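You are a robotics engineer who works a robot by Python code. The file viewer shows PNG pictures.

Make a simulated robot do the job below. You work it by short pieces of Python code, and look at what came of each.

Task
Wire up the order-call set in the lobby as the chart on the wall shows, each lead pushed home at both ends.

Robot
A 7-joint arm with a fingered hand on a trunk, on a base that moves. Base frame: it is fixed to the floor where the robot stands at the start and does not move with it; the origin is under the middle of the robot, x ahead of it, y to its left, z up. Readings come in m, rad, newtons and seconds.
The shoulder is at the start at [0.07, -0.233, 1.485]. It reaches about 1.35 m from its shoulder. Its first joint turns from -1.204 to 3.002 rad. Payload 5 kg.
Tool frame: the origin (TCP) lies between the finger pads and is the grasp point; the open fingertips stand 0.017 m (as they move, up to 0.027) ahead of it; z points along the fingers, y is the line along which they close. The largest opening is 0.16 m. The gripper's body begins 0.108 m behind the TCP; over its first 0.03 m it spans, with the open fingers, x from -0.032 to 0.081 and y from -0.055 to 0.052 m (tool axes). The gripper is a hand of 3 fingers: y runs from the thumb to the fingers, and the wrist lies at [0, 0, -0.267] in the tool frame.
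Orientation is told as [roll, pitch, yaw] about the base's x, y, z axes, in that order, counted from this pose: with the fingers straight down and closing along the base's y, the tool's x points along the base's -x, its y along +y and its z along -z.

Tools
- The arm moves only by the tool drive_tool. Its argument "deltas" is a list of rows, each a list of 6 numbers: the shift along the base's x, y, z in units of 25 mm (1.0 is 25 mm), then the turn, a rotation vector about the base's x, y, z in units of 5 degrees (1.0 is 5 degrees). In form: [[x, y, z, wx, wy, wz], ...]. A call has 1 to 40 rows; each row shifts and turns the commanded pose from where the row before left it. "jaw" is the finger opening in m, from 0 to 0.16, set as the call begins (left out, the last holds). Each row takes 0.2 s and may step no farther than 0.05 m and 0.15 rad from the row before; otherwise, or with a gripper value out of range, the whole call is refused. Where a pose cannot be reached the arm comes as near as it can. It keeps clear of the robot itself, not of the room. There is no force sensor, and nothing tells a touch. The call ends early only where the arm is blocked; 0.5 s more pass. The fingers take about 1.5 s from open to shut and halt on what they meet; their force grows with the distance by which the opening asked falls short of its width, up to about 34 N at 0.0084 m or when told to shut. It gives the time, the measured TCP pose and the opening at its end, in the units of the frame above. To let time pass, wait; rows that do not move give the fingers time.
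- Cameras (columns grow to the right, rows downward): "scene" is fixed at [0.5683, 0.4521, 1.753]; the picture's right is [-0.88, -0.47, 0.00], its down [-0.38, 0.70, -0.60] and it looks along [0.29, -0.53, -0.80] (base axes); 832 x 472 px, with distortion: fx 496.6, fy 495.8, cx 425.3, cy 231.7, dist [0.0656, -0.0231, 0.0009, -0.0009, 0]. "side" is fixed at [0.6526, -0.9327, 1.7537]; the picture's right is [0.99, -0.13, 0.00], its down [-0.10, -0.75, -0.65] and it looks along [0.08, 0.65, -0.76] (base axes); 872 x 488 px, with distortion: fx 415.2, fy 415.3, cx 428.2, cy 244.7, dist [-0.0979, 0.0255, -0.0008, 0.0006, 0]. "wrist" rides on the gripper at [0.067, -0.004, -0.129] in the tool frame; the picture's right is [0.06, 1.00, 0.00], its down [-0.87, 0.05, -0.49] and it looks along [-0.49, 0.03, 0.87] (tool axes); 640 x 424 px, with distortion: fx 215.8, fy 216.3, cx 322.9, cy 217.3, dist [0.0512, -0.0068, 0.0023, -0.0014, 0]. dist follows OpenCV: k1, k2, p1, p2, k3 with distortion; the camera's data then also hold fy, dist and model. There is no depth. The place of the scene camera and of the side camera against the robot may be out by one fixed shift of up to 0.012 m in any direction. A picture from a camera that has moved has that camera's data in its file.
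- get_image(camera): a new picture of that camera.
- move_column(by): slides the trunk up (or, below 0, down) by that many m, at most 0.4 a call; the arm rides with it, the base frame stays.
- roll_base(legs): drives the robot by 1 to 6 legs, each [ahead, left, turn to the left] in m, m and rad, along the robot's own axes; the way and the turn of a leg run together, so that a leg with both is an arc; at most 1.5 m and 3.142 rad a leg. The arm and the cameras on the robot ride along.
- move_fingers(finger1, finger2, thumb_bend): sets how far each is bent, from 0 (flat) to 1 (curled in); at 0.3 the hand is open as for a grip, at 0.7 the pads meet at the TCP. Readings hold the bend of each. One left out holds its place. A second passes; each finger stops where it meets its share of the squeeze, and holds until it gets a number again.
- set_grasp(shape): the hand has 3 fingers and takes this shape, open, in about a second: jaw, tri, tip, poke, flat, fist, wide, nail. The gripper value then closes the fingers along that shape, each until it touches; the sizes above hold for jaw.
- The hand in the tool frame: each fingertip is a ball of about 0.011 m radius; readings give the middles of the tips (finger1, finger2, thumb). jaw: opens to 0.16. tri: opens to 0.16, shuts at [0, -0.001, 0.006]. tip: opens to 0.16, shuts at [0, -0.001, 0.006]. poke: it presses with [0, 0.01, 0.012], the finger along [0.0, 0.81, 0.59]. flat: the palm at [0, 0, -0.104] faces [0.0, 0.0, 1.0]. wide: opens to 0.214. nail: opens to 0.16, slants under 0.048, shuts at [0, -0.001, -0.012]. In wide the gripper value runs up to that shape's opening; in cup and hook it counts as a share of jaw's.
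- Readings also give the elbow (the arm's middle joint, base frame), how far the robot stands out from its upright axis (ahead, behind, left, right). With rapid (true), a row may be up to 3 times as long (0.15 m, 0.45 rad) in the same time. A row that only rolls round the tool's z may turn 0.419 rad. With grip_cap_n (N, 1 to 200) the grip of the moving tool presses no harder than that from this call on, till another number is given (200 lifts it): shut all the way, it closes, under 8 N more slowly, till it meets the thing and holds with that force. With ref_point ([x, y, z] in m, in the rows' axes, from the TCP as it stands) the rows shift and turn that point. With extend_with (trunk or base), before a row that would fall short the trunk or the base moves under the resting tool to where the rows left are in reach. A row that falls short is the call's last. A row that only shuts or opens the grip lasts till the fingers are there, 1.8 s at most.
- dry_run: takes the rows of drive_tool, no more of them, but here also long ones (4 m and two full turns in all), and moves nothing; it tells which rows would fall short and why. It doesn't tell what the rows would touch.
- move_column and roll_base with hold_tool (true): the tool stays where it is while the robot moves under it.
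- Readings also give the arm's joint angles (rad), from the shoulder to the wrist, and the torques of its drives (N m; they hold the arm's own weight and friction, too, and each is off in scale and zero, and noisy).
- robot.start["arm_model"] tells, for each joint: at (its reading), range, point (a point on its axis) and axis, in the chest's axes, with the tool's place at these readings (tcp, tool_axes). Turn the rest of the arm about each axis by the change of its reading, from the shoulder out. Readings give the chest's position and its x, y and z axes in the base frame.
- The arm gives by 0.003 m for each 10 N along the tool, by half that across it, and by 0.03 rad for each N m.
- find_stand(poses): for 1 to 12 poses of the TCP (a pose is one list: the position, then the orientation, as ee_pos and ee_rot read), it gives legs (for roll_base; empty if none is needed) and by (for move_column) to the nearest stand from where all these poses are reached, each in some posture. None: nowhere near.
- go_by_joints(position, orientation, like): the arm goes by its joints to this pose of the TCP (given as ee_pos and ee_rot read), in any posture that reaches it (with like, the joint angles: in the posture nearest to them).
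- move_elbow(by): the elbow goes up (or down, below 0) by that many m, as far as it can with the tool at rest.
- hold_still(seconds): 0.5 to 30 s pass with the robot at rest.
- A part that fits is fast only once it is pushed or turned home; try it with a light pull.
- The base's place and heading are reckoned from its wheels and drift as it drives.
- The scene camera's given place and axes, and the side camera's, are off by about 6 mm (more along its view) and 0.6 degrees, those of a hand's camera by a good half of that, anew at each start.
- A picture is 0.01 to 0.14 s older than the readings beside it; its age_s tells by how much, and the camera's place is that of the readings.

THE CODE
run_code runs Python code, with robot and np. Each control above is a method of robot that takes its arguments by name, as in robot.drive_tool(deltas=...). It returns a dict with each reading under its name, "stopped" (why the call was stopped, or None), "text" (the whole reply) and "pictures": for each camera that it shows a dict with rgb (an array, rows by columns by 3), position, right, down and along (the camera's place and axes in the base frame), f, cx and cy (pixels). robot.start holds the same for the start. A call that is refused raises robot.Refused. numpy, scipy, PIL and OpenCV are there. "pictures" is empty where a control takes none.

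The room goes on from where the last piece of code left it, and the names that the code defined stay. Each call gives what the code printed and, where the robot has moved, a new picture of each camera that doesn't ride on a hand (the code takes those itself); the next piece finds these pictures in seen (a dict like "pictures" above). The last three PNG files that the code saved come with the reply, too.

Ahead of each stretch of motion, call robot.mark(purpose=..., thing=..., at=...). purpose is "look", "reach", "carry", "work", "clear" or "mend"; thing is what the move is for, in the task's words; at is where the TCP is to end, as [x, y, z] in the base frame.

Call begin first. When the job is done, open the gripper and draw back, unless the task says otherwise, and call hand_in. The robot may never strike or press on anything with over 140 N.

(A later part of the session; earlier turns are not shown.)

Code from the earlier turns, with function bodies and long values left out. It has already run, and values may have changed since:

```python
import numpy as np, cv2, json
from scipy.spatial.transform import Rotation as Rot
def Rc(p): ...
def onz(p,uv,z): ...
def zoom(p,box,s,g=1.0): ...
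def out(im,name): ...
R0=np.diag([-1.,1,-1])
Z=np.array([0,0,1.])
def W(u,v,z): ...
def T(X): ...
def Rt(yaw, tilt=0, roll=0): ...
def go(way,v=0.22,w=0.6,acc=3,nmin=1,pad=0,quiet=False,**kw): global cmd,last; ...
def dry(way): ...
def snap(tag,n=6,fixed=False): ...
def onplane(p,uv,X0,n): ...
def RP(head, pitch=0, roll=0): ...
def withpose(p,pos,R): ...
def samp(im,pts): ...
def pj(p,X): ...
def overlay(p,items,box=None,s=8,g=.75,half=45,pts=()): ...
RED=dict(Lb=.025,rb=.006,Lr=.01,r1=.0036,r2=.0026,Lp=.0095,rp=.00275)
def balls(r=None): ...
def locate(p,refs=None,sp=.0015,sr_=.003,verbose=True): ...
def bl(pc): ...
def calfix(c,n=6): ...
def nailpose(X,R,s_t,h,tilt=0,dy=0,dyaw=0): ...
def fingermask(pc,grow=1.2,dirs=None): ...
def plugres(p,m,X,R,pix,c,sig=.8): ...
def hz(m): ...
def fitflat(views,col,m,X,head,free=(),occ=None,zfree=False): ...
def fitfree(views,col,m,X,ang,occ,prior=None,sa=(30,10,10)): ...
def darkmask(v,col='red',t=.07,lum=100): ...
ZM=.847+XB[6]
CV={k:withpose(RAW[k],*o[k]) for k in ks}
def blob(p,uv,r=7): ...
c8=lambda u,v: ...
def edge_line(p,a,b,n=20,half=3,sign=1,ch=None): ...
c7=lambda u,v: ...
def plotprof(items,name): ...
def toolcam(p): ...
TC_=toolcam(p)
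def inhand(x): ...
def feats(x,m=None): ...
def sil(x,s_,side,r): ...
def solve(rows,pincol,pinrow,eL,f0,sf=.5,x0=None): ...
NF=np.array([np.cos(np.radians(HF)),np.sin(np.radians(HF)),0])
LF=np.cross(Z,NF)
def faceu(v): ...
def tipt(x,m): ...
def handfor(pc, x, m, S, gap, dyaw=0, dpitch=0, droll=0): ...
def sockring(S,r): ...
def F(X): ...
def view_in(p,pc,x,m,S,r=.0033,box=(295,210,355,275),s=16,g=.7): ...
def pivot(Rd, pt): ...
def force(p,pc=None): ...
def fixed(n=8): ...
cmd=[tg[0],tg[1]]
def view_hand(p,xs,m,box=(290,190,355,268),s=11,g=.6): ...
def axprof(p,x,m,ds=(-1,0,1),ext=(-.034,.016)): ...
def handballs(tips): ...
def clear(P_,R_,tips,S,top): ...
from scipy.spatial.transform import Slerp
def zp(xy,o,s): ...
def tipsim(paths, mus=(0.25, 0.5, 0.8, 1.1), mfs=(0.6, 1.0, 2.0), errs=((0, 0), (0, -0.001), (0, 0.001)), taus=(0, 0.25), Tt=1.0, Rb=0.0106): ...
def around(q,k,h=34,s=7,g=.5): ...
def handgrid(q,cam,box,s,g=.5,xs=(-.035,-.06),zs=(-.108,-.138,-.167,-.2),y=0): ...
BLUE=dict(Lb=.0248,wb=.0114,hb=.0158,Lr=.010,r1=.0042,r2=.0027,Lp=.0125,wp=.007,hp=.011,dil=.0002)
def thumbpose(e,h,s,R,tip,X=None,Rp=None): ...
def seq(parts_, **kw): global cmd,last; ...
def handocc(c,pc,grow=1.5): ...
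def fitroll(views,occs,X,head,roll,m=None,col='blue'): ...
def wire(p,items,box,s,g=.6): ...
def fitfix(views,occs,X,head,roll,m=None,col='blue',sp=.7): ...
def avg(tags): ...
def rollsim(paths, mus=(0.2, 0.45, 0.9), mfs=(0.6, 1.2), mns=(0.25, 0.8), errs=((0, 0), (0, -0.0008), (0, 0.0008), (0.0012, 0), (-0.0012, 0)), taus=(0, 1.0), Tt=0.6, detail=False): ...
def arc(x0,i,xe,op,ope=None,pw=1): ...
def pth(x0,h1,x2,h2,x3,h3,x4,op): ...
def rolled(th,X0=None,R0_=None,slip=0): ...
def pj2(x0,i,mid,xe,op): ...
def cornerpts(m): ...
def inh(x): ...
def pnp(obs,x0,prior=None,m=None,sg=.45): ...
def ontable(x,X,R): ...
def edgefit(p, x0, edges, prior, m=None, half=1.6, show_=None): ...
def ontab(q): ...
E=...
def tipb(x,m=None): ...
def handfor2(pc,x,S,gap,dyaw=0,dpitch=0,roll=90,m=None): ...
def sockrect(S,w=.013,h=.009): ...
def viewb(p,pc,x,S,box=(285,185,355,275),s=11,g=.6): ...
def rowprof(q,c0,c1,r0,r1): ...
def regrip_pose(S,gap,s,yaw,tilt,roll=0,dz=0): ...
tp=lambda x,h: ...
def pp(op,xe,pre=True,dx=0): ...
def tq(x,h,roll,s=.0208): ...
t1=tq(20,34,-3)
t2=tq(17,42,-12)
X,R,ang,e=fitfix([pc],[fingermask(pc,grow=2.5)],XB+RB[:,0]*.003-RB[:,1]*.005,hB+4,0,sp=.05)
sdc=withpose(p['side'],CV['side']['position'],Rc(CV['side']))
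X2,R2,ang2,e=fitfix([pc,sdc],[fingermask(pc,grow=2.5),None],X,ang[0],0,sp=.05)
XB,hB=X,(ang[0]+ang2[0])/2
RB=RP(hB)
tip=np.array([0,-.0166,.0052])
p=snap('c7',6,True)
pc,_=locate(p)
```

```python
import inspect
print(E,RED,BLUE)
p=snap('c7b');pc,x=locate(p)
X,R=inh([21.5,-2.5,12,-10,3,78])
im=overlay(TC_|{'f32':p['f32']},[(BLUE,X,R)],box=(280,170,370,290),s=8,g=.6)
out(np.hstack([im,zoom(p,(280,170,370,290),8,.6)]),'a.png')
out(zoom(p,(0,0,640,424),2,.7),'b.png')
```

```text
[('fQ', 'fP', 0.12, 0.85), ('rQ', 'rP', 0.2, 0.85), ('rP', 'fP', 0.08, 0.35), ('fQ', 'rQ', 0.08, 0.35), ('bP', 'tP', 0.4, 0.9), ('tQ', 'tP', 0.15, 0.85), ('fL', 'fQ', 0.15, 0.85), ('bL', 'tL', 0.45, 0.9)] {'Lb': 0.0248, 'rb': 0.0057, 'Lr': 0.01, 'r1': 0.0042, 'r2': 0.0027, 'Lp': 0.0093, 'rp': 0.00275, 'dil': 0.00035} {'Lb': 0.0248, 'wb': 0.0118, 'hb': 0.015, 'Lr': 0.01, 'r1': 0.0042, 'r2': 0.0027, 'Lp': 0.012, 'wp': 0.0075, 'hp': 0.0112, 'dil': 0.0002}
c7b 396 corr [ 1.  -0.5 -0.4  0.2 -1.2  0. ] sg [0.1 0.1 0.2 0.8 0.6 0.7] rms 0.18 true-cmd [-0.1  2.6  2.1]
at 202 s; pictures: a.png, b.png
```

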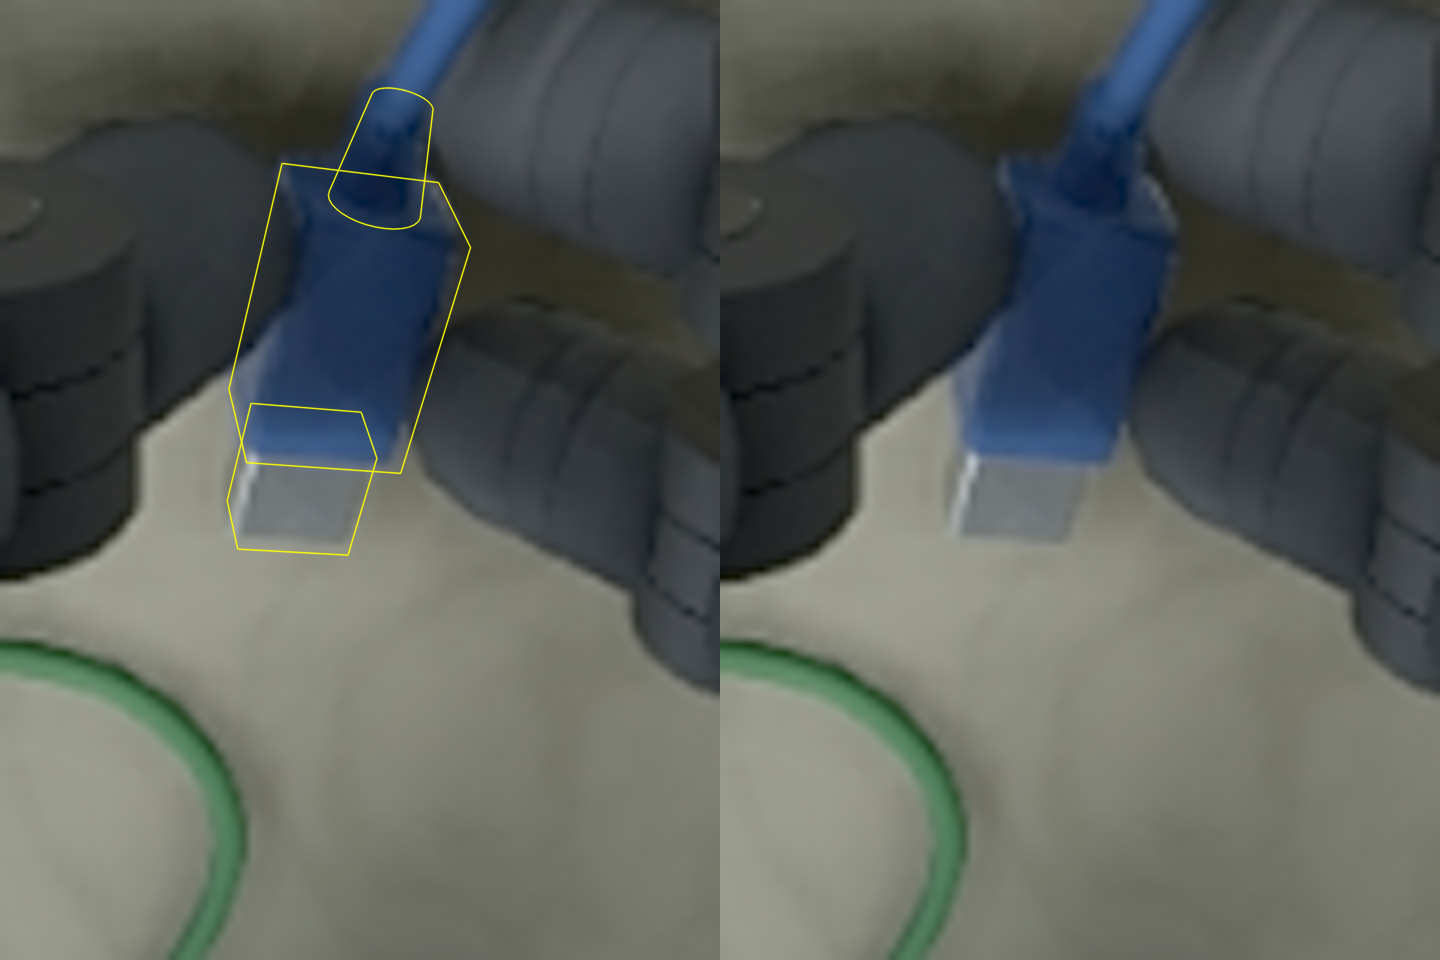

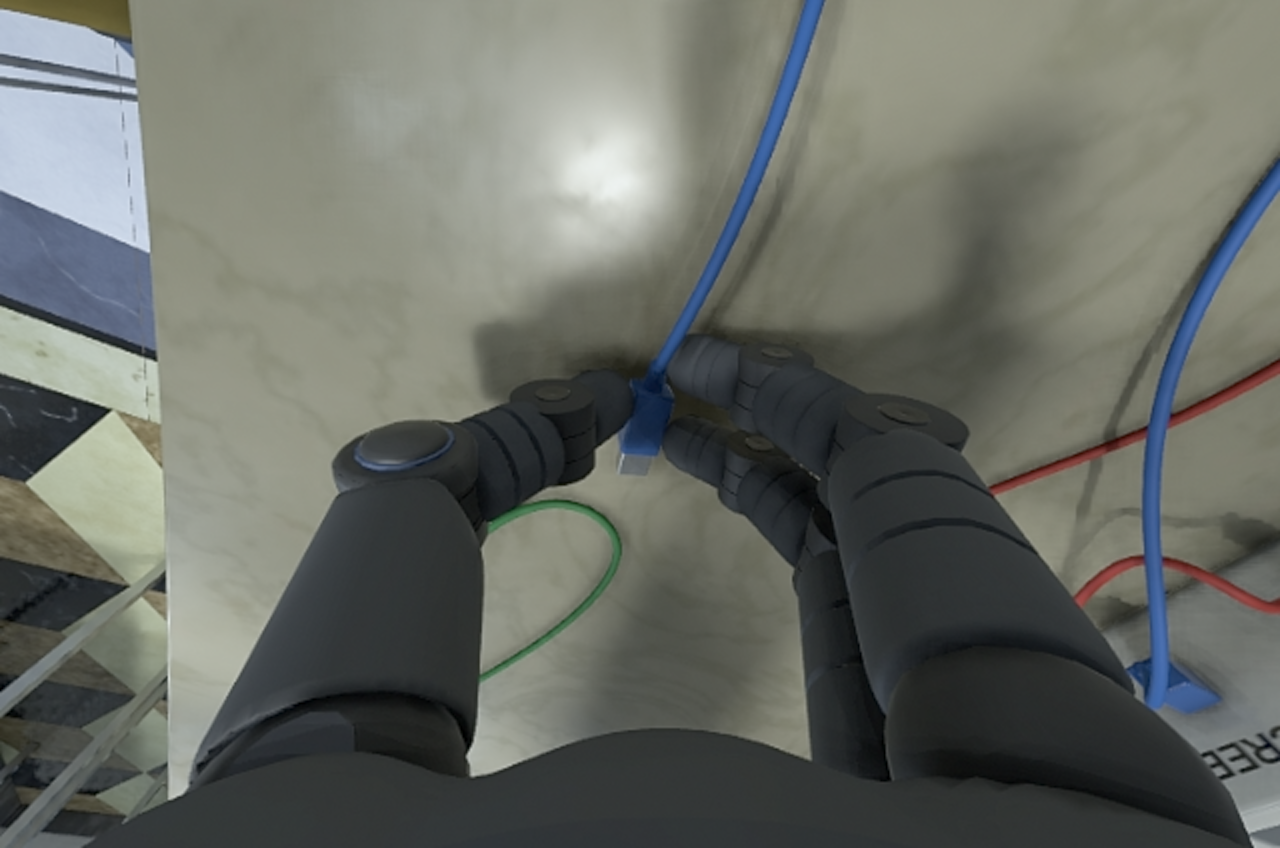

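```python
robot.mark(purpose='reach',thing='blue lead, second plug',at=[float(a) for a in cmd[0]])
go([tuple(cmd)],acc=1,jaw=0.,grip_cap_n=20,pad=2)
p=snap('c8');pc8,x=locate(p)
X,R=inh([21.5,-2.5,12,-10,3,78])
im=overlay(TC_|{'f32':p['f32']},[(BLUE,X,R)],box=(280,170,370,290),s=8,g=.6)
out(np.hstack([im,zoom(p,(280,170,370,290),8,.6)]),'a.png')
```

```text
t 203.2 stop None pos [0.6861 0.0578 0.8697] uvz [0.636  0.2637 0.8697] rot [  0.11  -2.81 -82.56] 
  err mm(uvz) [-0.1  2.4  1.8] deg [ 0.21 -0.09 -0.21] gap 0.0049 bend [0.7, 0.67, 0.68] 
  tips [[0.014, 0.0086, 0.0063], [-0.0151, 0.0156, 0.0066], [0.0, -0.017, 0.0047]] 
  q [1.447, 0.724, -2.035, 2.108, -1.183, -0.375, 2.784] tau [41.74, 1.3, 10.01, 4.4, -0.23, -0.07, -0.28]
c8 407 corr [-1.1  0.6  0.7 -0.9  0.2  0.5] sg [0.1 0.1 0.1 0.7 0.6 0.6] rms 0.18 true-cmd [-0.5  2.9  2.5]
at 203 s; pictures: scene, side, a.png
```

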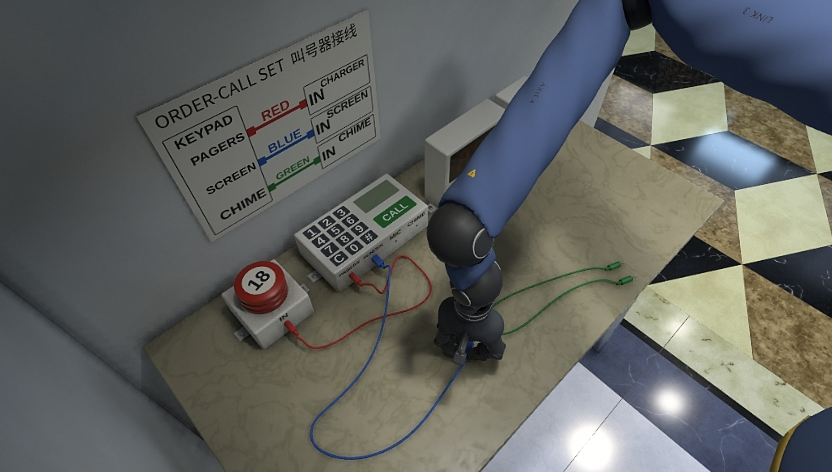

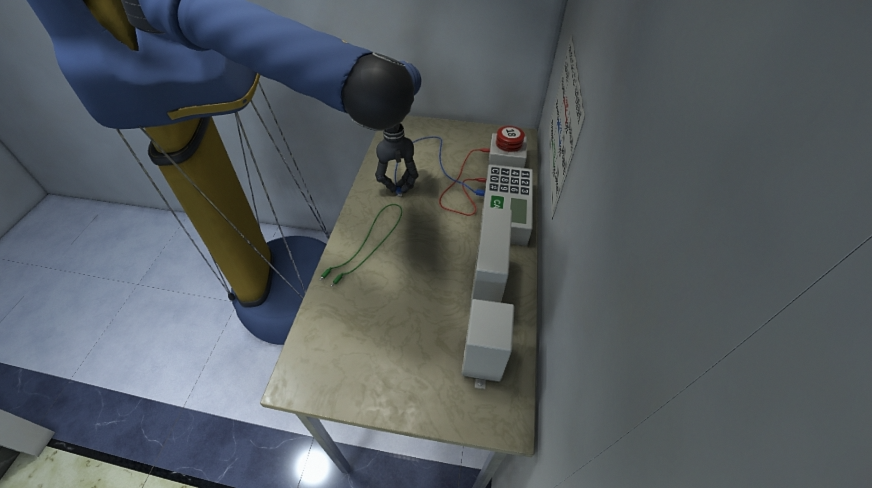

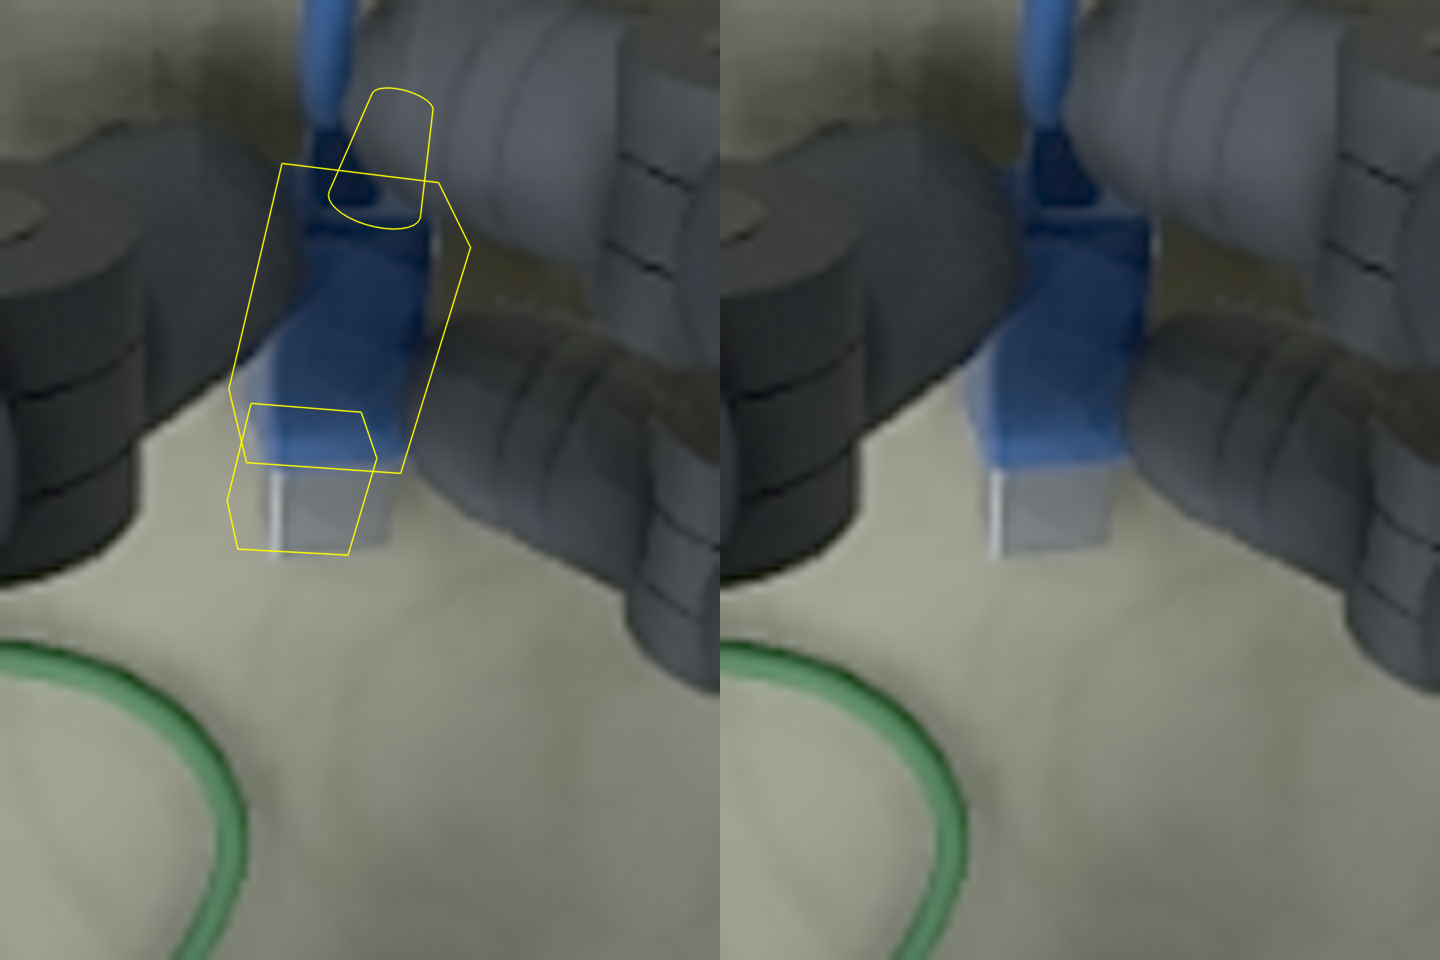

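```python
def showb(p,x,box=(280,170,370,290),s=8,pts=(),name='a.png'):
    X,R=inh(x)
    im=wire(TC_|{'f32':p['f32']},[(BLUE,X,R)],box,s,.6)
    for uv in pts: cv2.circle(im,tuple(int(a) for a in (uv-box[:2]+.5)*s-.5),2,(255,0,0),-1)
    out(np.hstack([im,zoom(p,box,s,.6)]),name)
xb,pts=edgefit(p,[21.8,-1,12,2,3,78],E,ontab(pc8))
showb(p,xb,pts=pts,name='b.png')
robot.mark(purpose='carry',thing='blue lead, second plug, to screen IN',at=[float(a) for a in W(.875,-.096,.897)])
go([(cmd[0]+Z*.022,cmd[1])],v=.06,acc=2)
p=snap('c9');pc9,x=locate(p)
showb(p,xb)
```

```text
[22.7 -0.6 14.1  1.8  1.1 76.4] sg [0.3 0.1 0.4 0.4 0.6 1.3] {'fQfP': 0.23, 'rQrP': -0.2, 'rPfP': -0.07, 'fQrQ': -0.31, 'bPtP': 0.23, 'tQtP': -0.16, 'fLfQ': 0.06, 'bLtL': -0.62}
t 204.5 stop None pos [0.686  0.0572 0.8918] uvz [0.6361 0.2631 0.8918] rot [  0.11  -2.81 -82.51] 
  err mm(uvz) [-0.1  1.8  1.9] deg [ 0.21 -0.09 -0.15] gap 0.0056 bend [0.71, 0.68, 0.67] 
  tips [[0.0148, 0.008, 0.0069], [-0.0161, 0.0144, 0.0062], [-0.0003, -0.0161, 0.0047]] 
  q [1.48, 0.73, -2.03, 2.135, -1.206, -0.351, 2.806] tau [42.62, 1.63, 11.01, 4.36, -0.33, -0.13, -0.24]
c9 543 corr [-0.2  1.3 -0.2 -2.3  0.7  0. ] sg [0.1 0.1 0.1 0.4 0.5 0.5] rms 0.18 true-cmd [0.3 3.  1.7]
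at 205 s; pictures: scene, side, b.png, a.png
```

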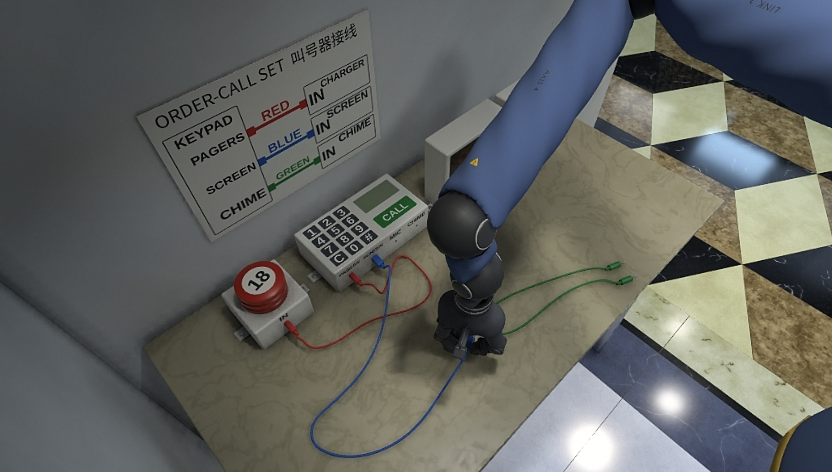

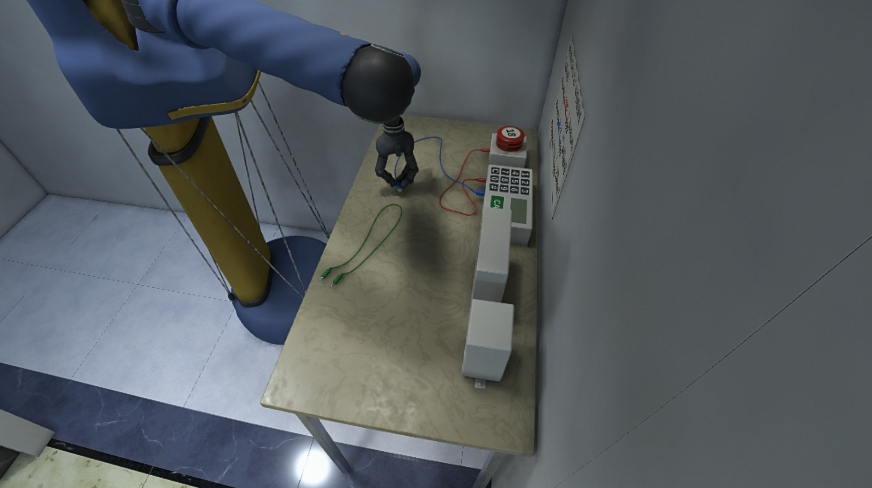

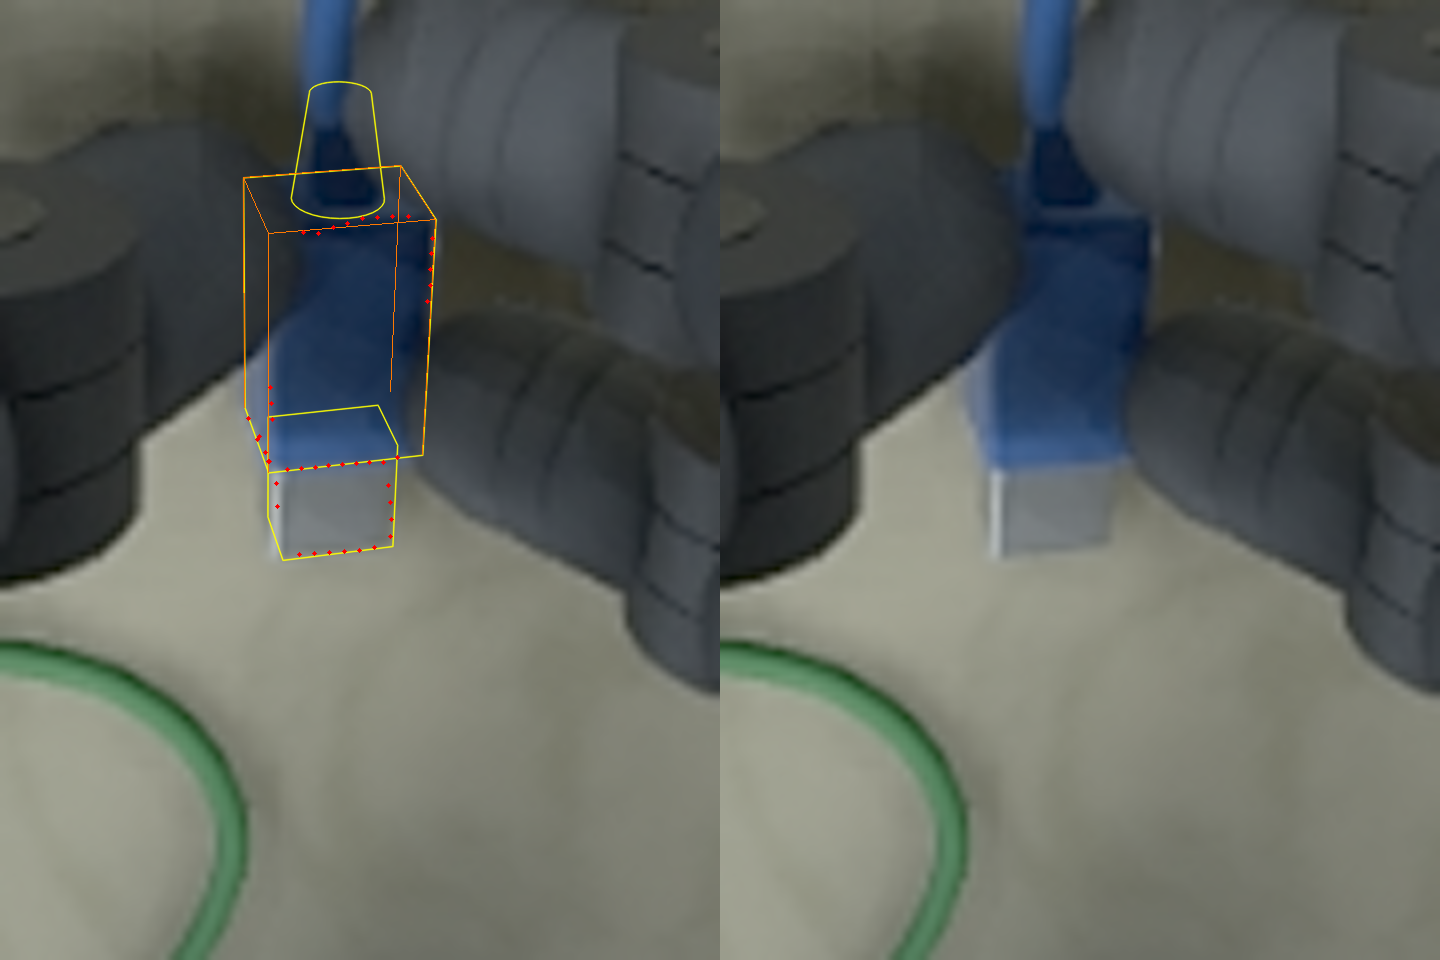

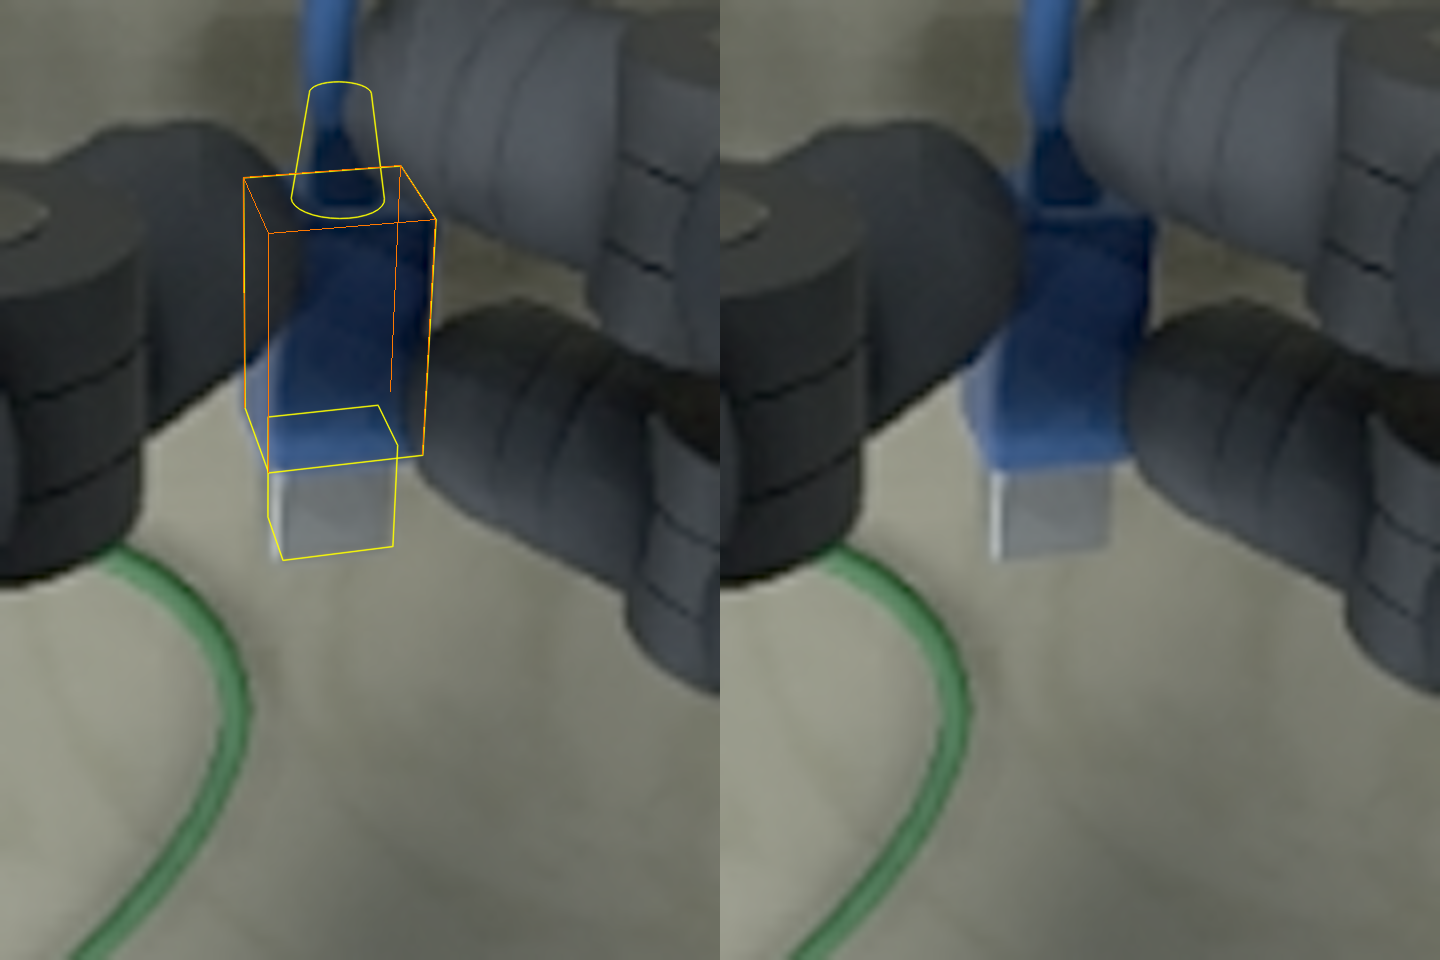

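```python
E2=[('fQ','fP',0.12,0.85),('rP','fP',0.08,0.4),('bP','tP',0.4,0.9),('tQ','tP',0.15,0.85),('fL','fQ',0.15,0.85),('rQ','rP',0.6,0.9),('fQ','rQ',0.08,0.3)]
xb2,pts=edgefit(p,xb,E2,ontab(pc8))
showb(p,xb2,box=(295,185,345,250),s=14,pts=pts)
Ss=W(faceu(-.096),-.096,.8852)
for roll_in in (76,80,84):
    xx=xb2.copy();xx[5]=roll_in
    P_,R_=handfor2(pc9,xx,Ss,.018,0,3)
    e=Rot.from_matrix(R_@R0.T).as_euler('ZXY',degrees=True);print(T(P_),e)
print(dry([(W(.72,.15,.925),Rt(-60,3,4)),(P_,R_)]))
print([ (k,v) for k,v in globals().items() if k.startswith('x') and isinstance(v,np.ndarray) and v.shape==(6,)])
```

```text
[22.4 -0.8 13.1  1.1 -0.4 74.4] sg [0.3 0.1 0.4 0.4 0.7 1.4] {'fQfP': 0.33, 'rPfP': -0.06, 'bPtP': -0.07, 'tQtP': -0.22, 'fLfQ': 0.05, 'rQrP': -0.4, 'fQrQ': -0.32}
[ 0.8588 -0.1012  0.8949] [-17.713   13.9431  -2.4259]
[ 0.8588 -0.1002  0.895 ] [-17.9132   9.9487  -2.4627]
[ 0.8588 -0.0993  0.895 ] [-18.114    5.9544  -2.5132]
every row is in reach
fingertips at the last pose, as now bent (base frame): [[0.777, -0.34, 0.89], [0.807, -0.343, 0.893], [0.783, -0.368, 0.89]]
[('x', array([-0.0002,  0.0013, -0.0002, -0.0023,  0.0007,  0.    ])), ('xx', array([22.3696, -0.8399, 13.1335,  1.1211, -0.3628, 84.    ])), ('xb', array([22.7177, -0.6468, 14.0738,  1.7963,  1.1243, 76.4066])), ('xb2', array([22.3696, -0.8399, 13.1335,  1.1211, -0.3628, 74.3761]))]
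at 205 s; pictures: scene, side, a.png
```

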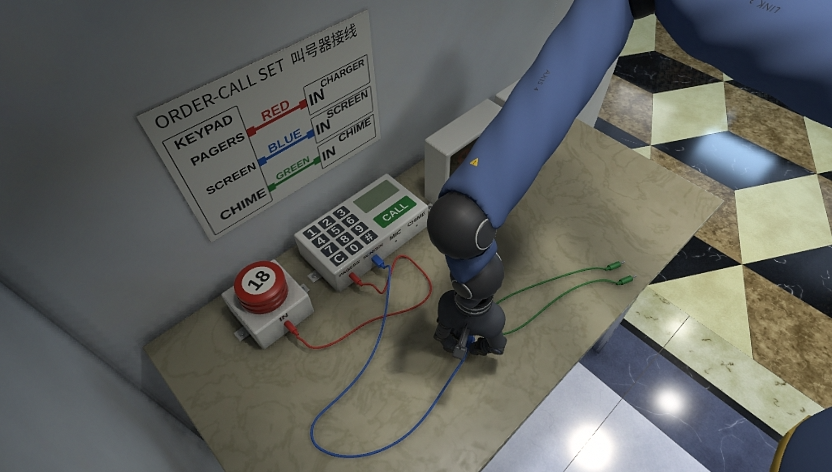

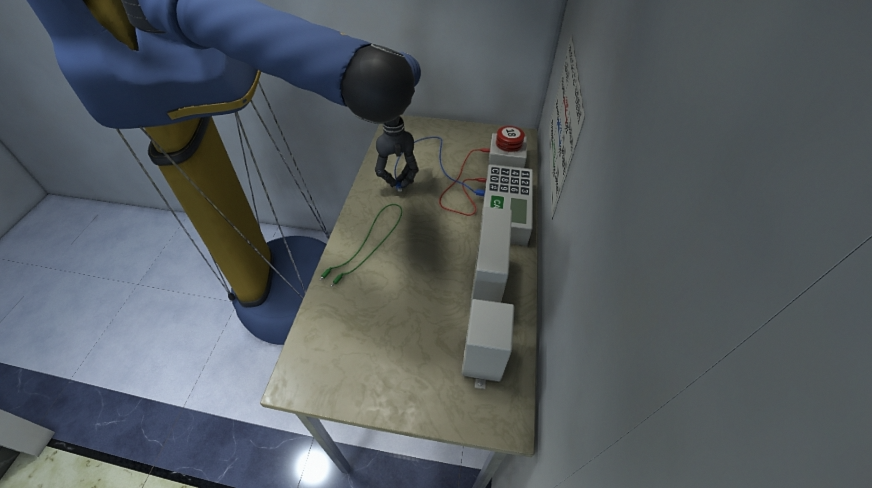

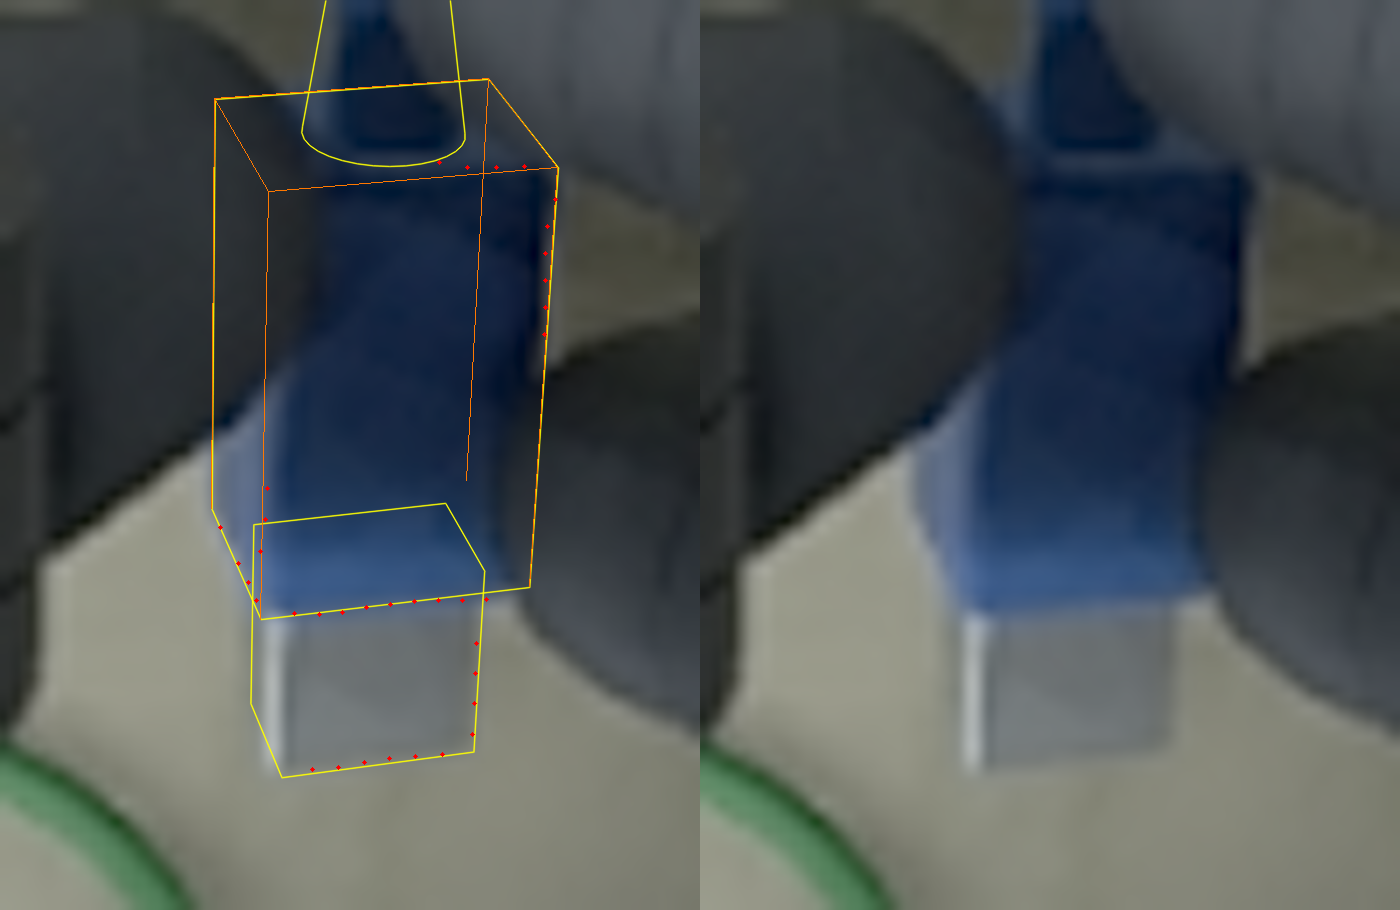

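```python
xb=np.array([22.5,-.7,13.6,1.5,.5,77.])
P_,R_=handfor2(pc9,xb,Ss,.018,0,4)
print(T(P_),Rot.from_matrix(R_@R0.T).as_euler('ZXY',degrees=True))
robot.mark(purpose='carry',thing='blue lead, second plug, to screen IN',at=[float(a) for a in P_])
sl=Slerp([0,1],Rot.from_matrix([cmd[1],R_]))
go([(W(.70,.19,.925),sl(.12).as_matrix()),(W(.765,.03,.925),sl(.55).as_matrix()),(P_-NF*.04+Z*.008+LF*.012,sl(.95).as_matrix()),(P_,R_)],v=.16,w=.5,acc=4)
p=snap('d0',fixed=True);pc,x=locate(p)
viewb(p,pc,xb,Ss,box=(280,180,360,290),s=9)
out(zoom(p,(0,0,640,424),2,.7),'b.png')
```

```text
[ 0.8583 -0.1009  0.8944] [-17.9183  12.9957  -4.2356]
t 208.8 stop None pos [ 0.7868 -0.3541  0.8953] uvz [ 0.8572 -0.0981  0.8953] rot [ 13.01  -3.72 -18.96] 
  err mm(uvz) [-1.1  2.8  0.9] deg [ 0.11  0.39 -0.09] gap 0.0055 bend [0.71, 0.68, 0.68] 
  tips [[0.0148, 0.008, 0.0069], [-0.0161, 0.0144, 0.0062], [0.0004, -0.0158, 0.0036]] 
  q [1.6, 1.321, -2.128, 1.66, -0.852, 0.098, 0.651] tau [29.46, -1.42, 13.68, -1.23, 0.81, 0.0, -0.25]
d0 484 corr [-0.3 -0.9 -0.1  1.3 -1.1  1.1] sg [0.1 0.1 0.1 0.7 1.1 0.4] rms 0.13 true-cmd [-0.5  2.1  0.8]
tip - socket (n,l,z) mm [-18.58  -0.99  -1.16] yaw,pitch down,roll [ 0.1 -3.6 90. ]
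at 209 s; pictures: scene, side, a.png, b.png
```

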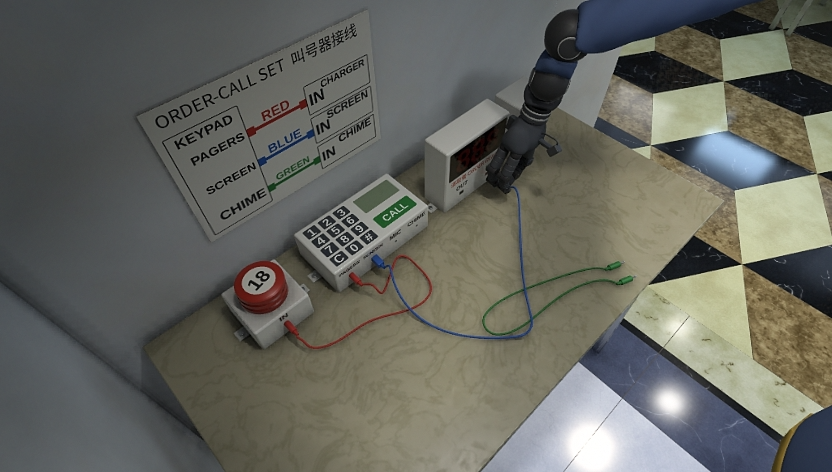

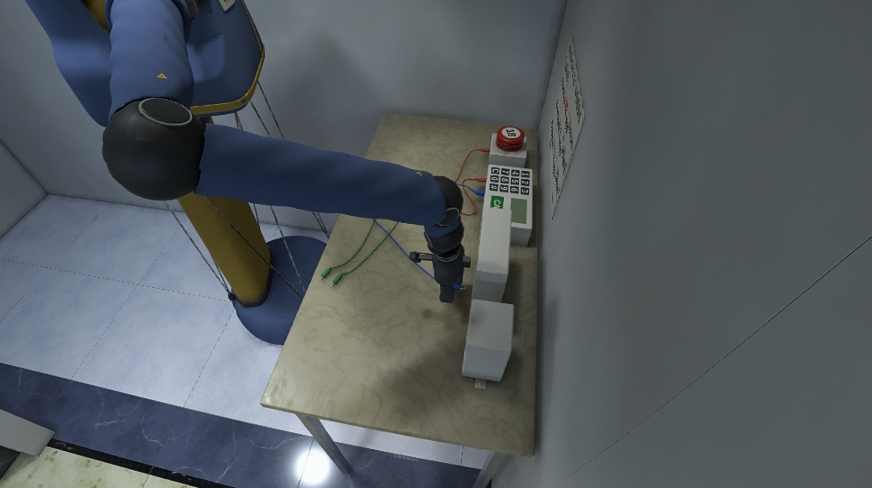

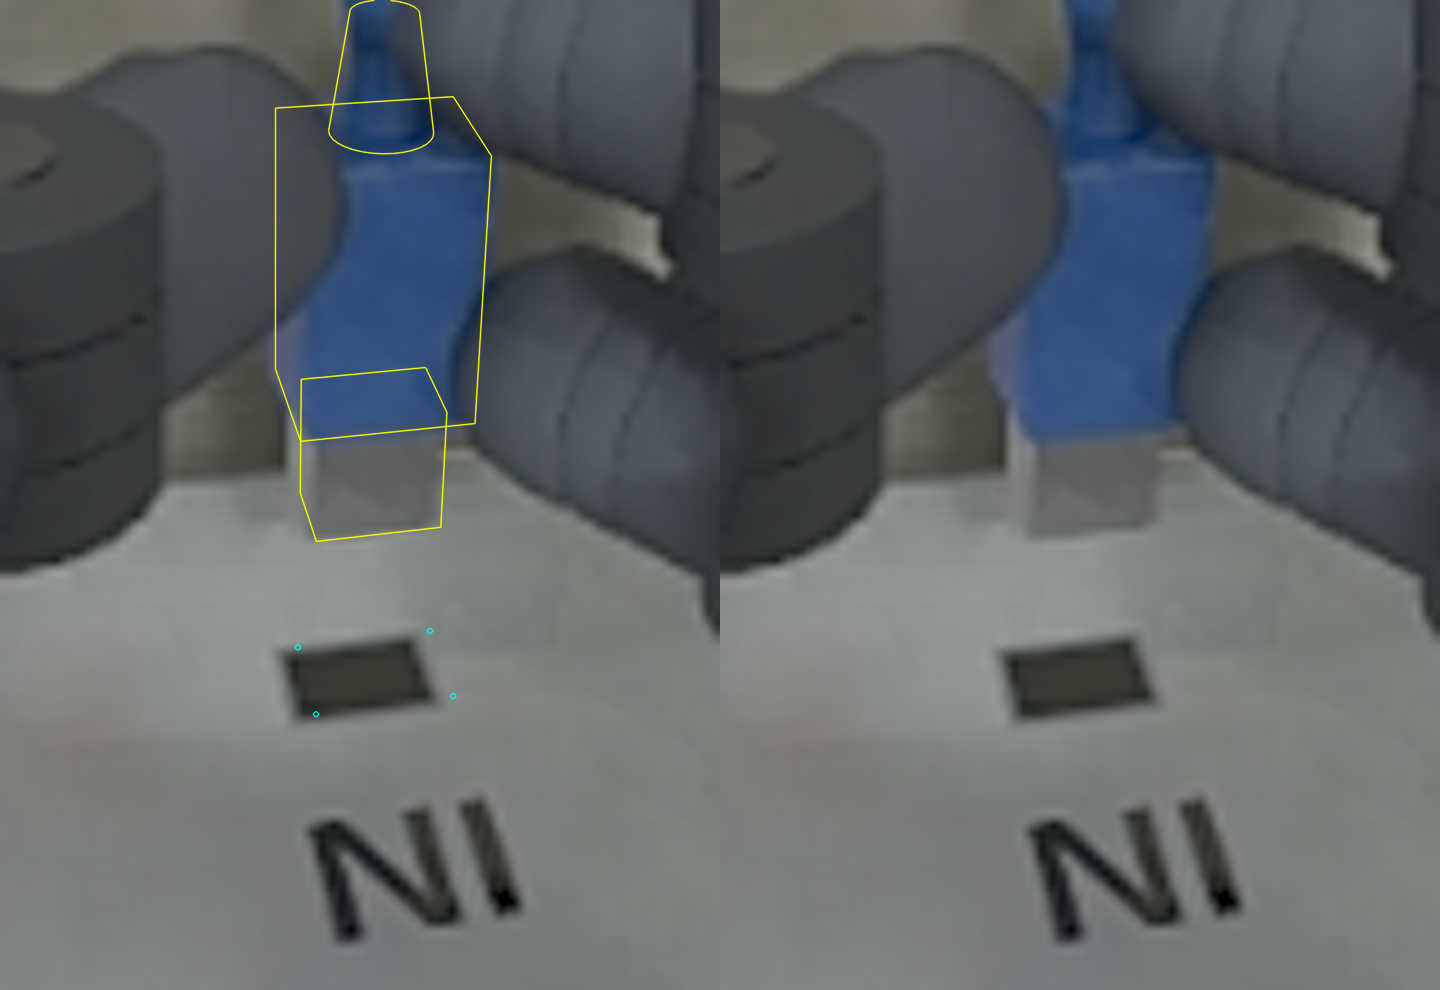

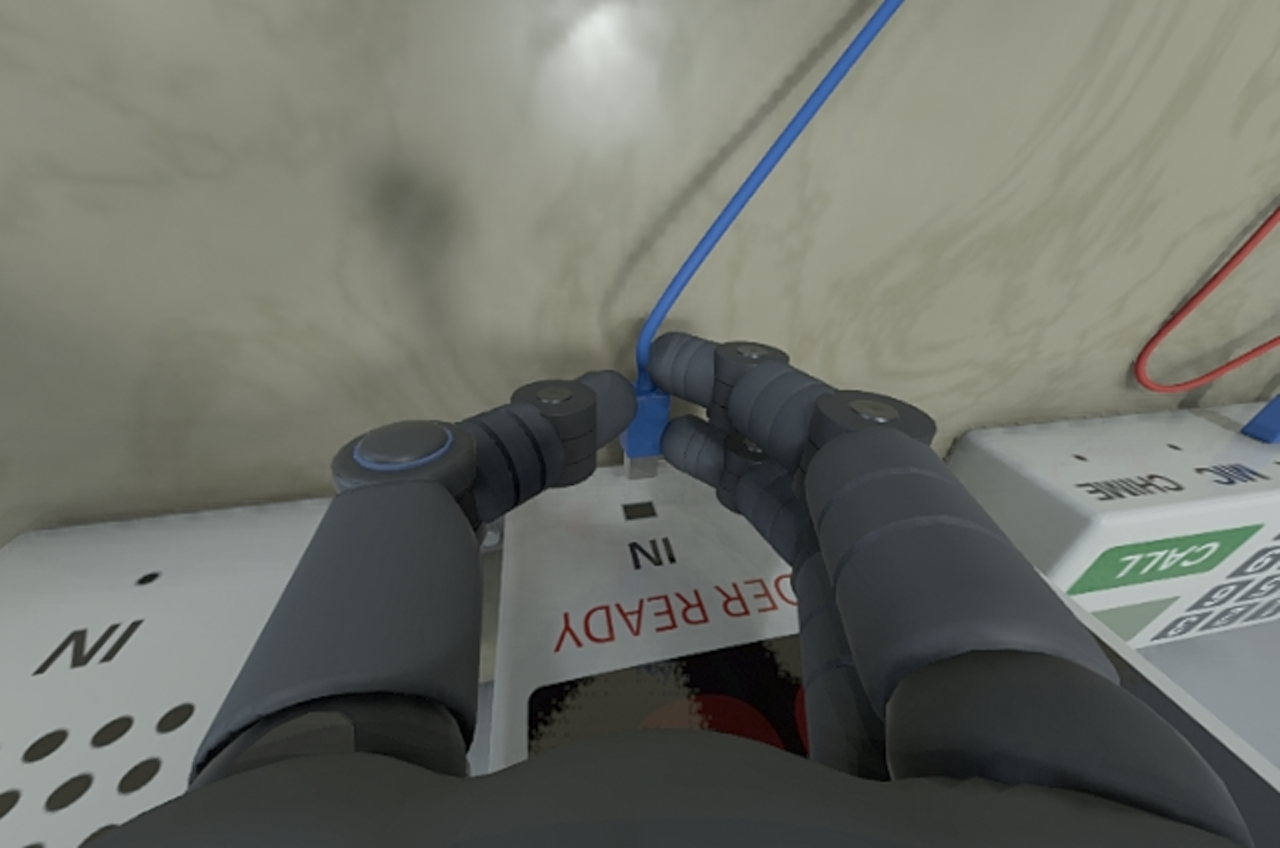

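```python
def fitsock(pc,S,w=.013,h=.009):
    # edges of the dark hole, on the face plane
    x=np.array([0,0,w*1000,h*1000.])
    for it in range(3):
        C=S+LF*x[0]/1000+Z*x[1]/1000;K=sockrect(C,x[2]/1000,x[3]/1000);O=[]
        for i in range(4):
            A,B=pj(pc,K[i]),pj(pc,K[(i+1)%4]);n=np.array([-(B-A)[1],(B-A)[0]]);n/=np.linalg.norm(n);ds=np.arange(-3,3.01,.1)
            for t in np.linspace(.25,.75,5):
                pr=samp(pc['f32'],A+(B-A)*t+ds[:,None]*n).mean(1);g=np.abs(pr[10:]-pr[:-10]);w_=np.clip(g-.5*g.max(),0,None)
                X=onplane(pc,A+(B-A)*t+n*(w_@ds[5:-5])/w_.sum(),S,NF);O.append((i,(X-S)@LF*1000,(X-S)[2]*1000))
        O=np.array(O);l0,l1=O[O[:,0]==0,1].mean(),O[O[:,0]==2,1].mean();z1,z0=O[O[:,0]==1,2].mean(),O[O[:,0]==3,2].mean()
        x=np.array([(l0+l1)/2,(z0+z1)/2,l1-l0,z1-z0])
    return x
sx=fitsock(pc,Ss-LF*.002);print(sx)
Ss2=Ss-LF*.002+LF*sx[0]/1000+Z*sx[1]/1000;print(T(Ss2))
# foot of the face on the table
for uv in [zp((900-720,485),(280,180),9),zp((990-720,478),(280,180),9),zp((1180-720,462),(280,180),9)]:
    X=onz(pc,uv,ZM);print(T(X),faceu(T(X)[1]))
E3=[('fQ','fP',0.12,0.85),('rP','fP',0.08,0.4),('bP','tP',0.45,0.9),('tQ','tP',0.15,0.85),('fL','fQ',0.15,0.7),('rQ','rP',0.45,0.9),('fQ','rQ',0.1,0.3),('bL','tL',.3,.9),('bQ','tQ',.45,.9),('fL','rL',.02,.08)]
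pri=lambda x,X,R:[(x[2]-13.6)/.5,(x[4]-.5)/1.5]
xb3,pts=edgefit(p,xb,E3,pri)
showb(p,xb3,box=(295,185,345,250),s=14,pts=pts)
```

```text
[ 0.1791  0.5605 13.1826  9.4021]
[ 0.9111 -0.0978  0.8858]
[ 0.9149 -0.1095  0.8494] 0.9111709428552974
[ 0.9152 -0.0996  0.8494] 0.9111283441943023
[ 0.9156 -0.078   0.8494] 0.9110352167497973
[21.6 -1.4 11.8 -0.8  0.8 75.4] sg [0.8 0.1 1.2 0.4 1.  1. ] {'fQfP': 0.21, 'rPfP': -0.06, 'bPtP': -0.88, 'tQtP': -0.18, 'fLfQ': -0.09, 'rQrP': -0.35, 'fQrQ': -0.7, 'bLtL': 0.35, 'bQtQ': -0.2, 'fLrL': 0.06}
at 209 s; pictures: a.png
```

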